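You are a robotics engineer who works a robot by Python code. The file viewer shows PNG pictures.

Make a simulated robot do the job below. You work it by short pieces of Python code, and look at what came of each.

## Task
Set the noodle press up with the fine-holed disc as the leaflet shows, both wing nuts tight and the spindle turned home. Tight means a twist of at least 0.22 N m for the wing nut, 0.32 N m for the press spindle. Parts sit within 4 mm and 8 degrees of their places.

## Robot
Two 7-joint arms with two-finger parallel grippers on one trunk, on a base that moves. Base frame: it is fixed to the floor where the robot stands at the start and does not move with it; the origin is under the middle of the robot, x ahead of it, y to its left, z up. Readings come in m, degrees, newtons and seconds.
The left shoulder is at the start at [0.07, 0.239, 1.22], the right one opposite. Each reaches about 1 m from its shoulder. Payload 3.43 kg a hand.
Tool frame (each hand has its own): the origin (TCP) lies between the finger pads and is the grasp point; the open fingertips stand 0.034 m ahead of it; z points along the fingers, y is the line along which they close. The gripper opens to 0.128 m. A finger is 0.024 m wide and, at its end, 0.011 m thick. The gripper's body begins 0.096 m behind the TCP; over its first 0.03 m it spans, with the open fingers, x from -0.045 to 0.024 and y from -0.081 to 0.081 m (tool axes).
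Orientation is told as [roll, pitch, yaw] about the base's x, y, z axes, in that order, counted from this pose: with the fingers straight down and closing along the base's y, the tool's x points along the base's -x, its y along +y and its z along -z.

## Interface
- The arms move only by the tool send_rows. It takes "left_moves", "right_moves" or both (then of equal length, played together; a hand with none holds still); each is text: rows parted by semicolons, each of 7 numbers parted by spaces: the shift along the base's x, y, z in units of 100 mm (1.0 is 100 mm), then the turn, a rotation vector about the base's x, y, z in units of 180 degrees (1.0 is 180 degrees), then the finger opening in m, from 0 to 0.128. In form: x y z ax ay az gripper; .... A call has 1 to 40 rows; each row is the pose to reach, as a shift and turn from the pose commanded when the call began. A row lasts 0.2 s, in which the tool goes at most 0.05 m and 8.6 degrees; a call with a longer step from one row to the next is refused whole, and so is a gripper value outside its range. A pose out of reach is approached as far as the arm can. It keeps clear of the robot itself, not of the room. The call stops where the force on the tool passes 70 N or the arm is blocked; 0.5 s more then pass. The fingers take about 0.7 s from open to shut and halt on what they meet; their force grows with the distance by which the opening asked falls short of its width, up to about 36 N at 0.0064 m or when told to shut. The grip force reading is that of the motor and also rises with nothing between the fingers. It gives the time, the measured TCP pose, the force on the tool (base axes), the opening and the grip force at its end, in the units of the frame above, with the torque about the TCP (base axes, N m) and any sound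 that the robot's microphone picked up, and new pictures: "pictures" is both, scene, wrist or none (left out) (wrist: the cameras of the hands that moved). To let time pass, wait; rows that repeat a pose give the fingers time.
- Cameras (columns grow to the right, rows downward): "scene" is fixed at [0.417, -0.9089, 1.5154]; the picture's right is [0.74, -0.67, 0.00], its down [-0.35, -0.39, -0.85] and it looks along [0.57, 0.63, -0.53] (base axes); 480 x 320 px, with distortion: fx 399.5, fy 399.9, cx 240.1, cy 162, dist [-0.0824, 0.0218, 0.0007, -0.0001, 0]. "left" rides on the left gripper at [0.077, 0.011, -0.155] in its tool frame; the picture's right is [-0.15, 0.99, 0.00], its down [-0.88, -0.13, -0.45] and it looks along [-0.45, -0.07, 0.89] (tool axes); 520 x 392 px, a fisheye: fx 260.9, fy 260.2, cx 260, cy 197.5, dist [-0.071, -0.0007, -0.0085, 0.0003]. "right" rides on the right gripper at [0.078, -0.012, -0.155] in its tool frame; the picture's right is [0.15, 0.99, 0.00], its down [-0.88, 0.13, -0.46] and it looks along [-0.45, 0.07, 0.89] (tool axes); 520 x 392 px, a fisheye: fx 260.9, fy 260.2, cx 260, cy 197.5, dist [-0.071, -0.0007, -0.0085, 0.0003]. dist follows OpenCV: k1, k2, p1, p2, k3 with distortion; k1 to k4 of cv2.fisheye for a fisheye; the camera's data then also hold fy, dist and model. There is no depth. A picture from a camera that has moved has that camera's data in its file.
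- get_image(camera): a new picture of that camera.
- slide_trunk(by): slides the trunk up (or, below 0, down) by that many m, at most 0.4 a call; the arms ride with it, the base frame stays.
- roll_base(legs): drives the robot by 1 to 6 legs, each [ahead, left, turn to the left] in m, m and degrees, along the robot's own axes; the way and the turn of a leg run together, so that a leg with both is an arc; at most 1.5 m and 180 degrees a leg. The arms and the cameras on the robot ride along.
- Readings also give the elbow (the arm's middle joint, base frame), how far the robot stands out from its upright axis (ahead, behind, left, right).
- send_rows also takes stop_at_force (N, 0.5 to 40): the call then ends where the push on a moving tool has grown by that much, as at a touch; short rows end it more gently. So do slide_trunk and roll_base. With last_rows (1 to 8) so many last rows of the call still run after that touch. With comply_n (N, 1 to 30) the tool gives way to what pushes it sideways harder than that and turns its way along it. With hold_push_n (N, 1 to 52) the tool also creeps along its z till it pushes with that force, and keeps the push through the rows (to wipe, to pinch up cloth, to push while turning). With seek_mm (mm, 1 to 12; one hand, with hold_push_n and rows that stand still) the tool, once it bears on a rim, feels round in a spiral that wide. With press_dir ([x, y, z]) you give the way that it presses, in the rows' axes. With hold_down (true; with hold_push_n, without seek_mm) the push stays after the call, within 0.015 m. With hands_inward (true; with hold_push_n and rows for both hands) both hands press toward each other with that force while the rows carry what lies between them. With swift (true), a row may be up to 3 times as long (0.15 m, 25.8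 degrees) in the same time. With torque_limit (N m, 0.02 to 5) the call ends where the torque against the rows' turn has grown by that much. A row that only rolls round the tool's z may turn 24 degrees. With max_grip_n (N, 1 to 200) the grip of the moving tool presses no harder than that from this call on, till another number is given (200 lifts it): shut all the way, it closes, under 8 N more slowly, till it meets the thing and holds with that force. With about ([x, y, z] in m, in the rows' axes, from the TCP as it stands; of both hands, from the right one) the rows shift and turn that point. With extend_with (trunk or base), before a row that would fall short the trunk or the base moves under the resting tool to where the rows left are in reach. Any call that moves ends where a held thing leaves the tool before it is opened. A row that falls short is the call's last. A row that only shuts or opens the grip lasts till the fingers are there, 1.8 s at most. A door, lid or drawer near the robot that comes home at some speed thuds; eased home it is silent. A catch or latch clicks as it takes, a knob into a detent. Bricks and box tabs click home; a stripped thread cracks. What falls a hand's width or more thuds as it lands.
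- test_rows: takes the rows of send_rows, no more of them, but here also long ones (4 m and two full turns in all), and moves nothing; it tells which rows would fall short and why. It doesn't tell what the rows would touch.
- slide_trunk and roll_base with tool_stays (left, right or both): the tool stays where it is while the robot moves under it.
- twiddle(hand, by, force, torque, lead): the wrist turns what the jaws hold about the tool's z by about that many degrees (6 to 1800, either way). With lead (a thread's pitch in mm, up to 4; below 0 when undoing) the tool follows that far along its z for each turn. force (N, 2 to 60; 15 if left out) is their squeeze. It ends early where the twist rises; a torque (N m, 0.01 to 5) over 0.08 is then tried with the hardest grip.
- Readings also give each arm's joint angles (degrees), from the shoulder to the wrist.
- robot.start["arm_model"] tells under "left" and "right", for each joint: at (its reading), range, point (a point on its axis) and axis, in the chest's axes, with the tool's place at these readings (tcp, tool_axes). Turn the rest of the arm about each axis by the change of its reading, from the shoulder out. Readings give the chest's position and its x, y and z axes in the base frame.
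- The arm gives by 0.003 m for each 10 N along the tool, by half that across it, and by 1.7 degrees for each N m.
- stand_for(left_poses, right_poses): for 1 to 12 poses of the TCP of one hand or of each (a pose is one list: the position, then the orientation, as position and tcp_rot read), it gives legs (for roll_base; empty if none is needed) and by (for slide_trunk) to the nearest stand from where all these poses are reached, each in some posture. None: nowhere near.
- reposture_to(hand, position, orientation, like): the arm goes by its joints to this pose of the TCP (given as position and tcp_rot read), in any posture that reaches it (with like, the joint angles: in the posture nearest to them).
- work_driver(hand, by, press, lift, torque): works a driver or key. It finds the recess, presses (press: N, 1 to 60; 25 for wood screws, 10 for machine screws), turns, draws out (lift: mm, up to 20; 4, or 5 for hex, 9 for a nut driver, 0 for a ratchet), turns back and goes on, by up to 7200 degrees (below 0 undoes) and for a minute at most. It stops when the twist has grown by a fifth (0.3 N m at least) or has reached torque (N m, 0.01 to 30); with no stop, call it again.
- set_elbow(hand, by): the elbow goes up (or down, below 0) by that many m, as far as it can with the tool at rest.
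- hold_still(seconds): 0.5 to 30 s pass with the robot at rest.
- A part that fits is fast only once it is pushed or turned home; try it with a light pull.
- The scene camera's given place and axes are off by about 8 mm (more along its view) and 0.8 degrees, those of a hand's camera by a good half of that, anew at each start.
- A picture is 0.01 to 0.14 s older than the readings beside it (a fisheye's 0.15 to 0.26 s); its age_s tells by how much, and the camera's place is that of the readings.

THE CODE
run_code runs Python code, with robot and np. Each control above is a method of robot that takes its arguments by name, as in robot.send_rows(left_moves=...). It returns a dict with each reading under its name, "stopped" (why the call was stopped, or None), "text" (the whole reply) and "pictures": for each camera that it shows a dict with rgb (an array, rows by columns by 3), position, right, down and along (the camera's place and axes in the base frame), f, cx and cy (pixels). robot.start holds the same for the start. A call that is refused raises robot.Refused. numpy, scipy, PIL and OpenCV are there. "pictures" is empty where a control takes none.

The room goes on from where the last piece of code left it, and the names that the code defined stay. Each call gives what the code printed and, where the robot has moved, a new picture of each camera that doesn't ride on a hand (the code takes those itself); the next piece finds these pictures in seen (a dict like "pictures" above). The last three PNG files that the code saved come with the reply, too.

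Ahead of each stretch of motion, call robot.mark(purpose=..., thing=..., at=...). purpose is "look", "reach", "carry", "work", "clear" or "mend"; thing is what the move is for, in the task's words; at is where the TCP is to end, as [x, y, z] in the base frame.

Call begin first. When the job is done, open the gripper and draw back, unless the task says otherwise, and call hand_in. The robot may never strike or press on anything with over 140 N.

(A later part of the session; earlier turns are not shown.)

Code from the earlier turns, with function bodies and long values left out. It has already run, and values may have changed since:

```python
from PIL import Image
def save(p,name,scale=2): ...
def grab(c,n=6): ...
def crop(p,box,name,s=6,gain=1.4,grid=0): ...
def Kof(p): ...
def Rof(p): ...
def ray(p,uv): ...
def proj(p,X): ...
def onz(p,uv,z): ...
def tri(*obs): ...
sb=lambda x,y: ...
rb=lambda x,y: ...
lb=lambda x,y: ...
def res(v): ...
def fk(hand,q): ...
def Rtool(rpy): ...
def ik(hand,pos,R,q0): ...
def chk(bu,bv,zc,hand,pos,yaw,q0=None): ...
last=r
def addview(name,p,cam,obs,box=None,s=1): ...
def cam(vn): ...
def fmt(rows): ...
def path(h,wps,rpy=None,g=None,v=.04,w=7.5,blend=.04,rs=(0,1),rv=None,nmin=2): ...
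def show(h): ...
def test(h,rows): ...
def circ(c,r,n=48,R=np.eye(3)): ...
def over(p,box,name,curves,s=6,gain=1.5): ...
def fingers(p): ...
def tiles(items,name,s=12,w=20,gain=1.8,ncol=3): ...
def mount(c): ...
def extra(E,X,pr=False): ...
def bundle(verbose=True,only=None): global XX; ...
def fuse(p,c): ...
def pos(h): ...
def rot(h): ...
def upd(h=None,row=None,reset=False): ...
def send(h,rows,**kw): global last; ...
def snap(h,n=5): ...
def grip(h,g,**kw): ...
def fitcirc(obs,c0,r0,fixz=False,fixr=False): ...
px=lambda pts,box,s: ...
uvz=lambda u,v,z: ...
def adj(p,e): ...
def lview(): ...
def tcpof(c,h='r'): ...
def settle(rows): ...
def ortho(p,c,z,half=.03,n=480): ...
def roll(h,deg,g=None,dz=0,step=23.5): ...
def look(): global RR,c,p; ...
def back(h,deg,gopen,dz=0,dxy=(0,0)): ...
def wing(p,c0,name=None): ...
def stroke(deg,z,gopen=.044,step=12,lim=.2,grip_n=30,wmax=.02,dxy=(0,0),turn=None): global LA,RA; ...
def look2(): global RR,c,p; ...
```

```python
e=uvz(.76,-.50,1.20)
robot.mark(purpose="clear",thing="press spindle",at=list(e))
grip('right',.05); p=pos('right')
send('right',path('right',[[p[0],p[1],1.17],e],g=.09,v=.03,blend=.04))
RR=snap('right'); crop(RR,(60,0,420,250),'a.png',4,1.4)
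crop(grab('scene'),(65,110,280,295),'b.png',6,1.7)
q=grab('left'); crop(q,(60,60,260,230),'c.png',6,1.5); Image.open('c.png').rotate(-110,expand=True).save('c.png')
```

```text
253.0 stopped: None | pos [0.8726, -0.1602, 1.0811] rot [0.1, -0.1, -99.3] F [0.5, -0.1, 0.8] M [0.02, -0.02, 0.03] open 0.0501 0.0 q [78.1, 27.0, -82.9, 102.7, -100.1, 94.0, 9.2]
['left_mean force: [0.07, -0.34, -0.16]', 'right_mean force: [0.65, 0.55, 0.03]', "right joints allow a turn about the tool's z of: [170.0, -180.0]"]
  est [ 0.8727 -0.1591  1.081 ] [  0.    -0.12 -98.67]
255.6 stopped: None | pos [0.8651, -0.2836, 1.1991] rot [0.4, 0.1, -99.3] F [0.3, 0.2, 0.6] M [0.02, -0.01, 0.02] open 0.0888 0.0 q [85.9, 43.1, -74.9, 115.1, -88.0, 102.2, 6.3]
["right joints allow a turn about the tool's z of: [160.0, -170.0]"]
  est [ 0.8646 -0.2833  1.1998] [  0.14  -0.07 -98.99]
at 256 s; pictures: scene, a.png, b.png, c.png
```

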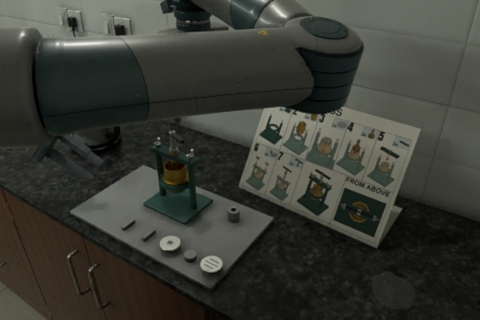

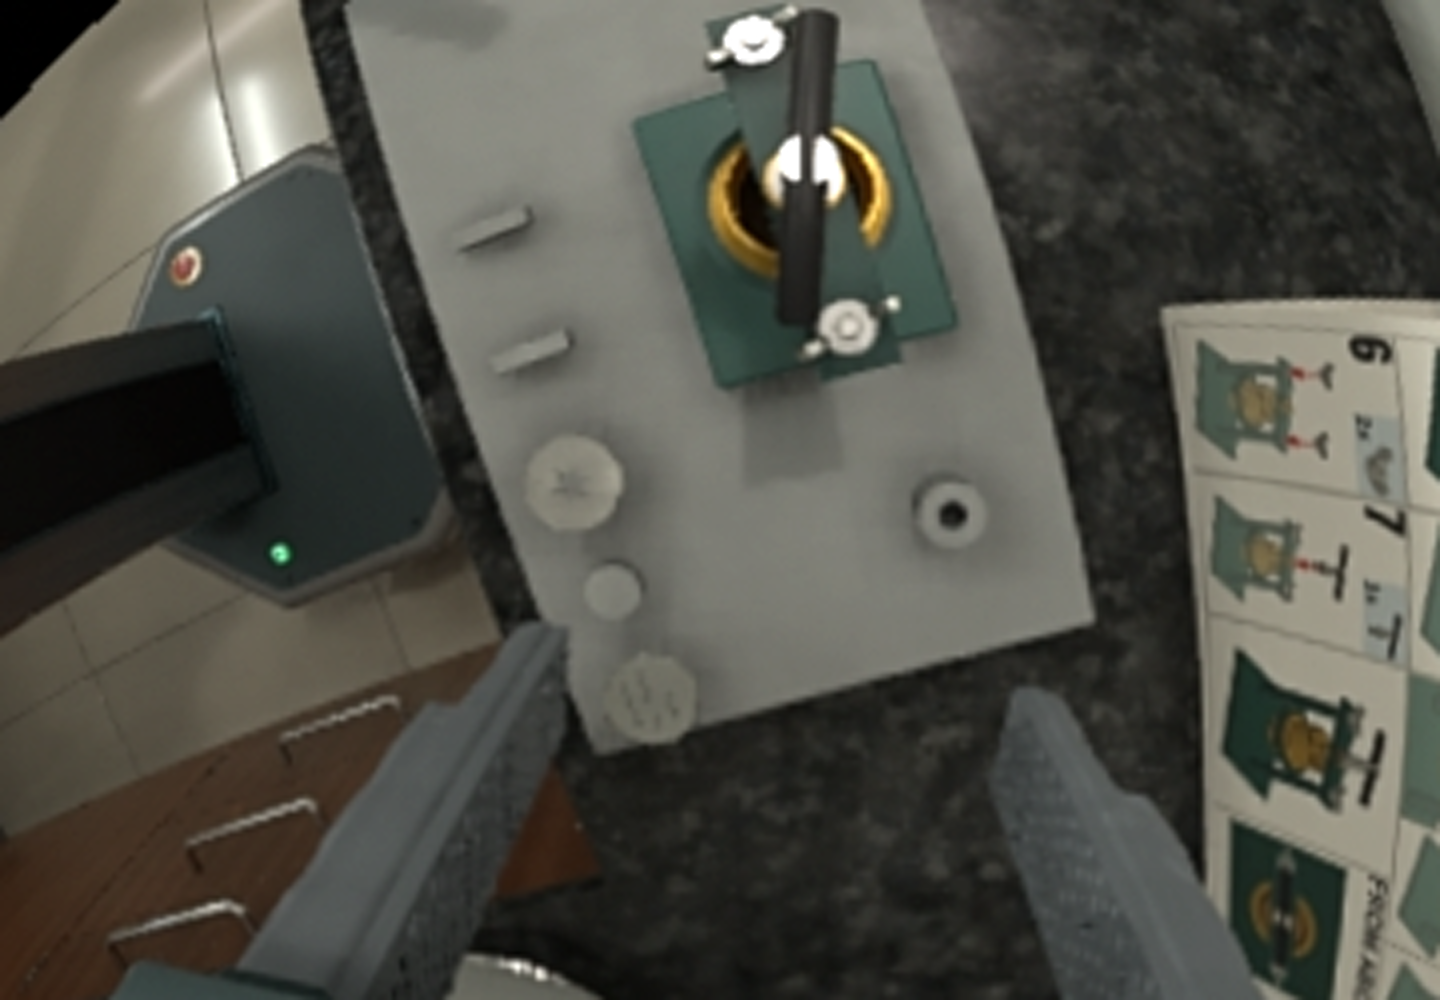

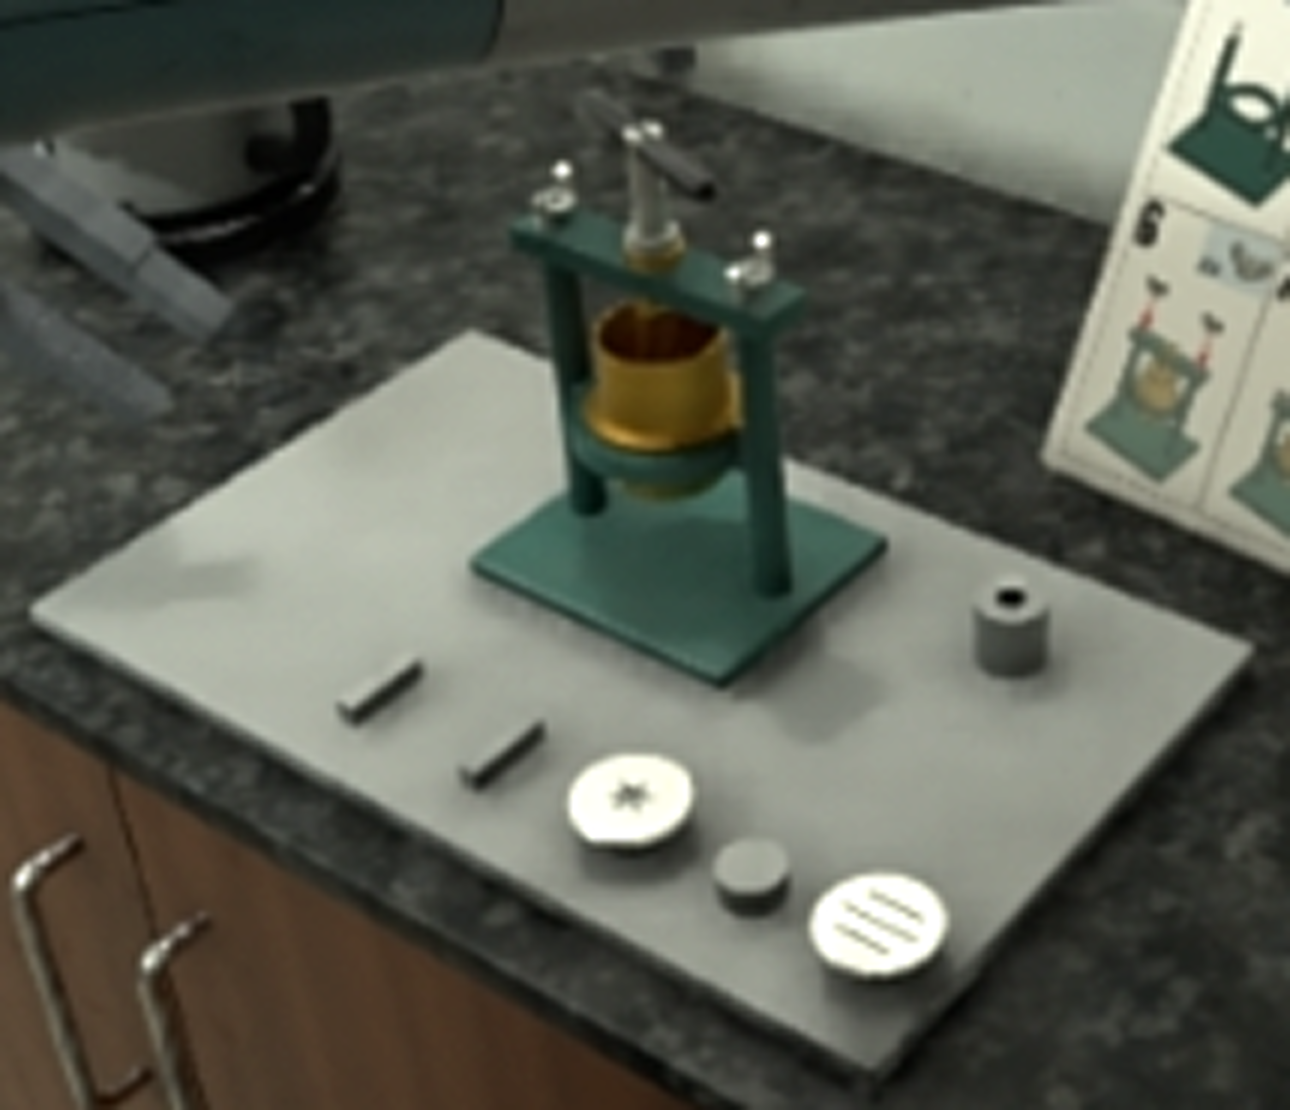

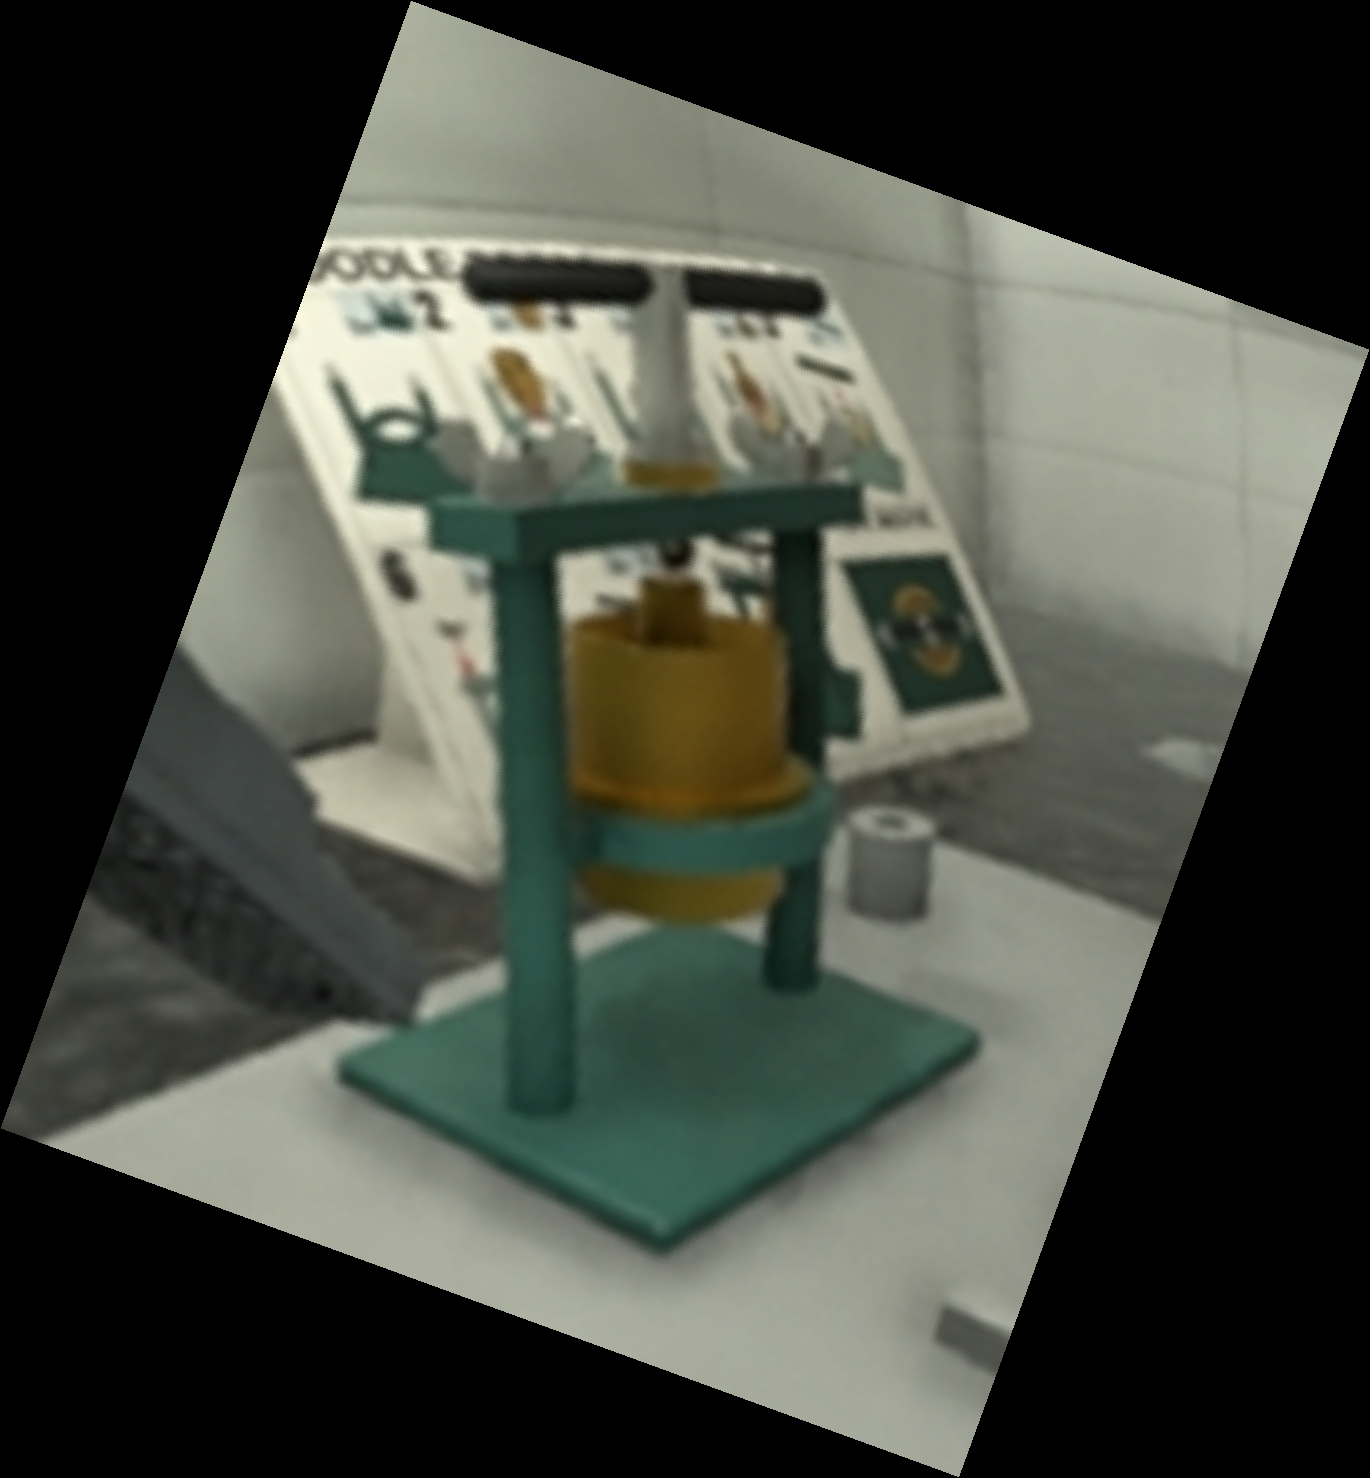

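Request:
hand_in()

```text
Handed in.
```

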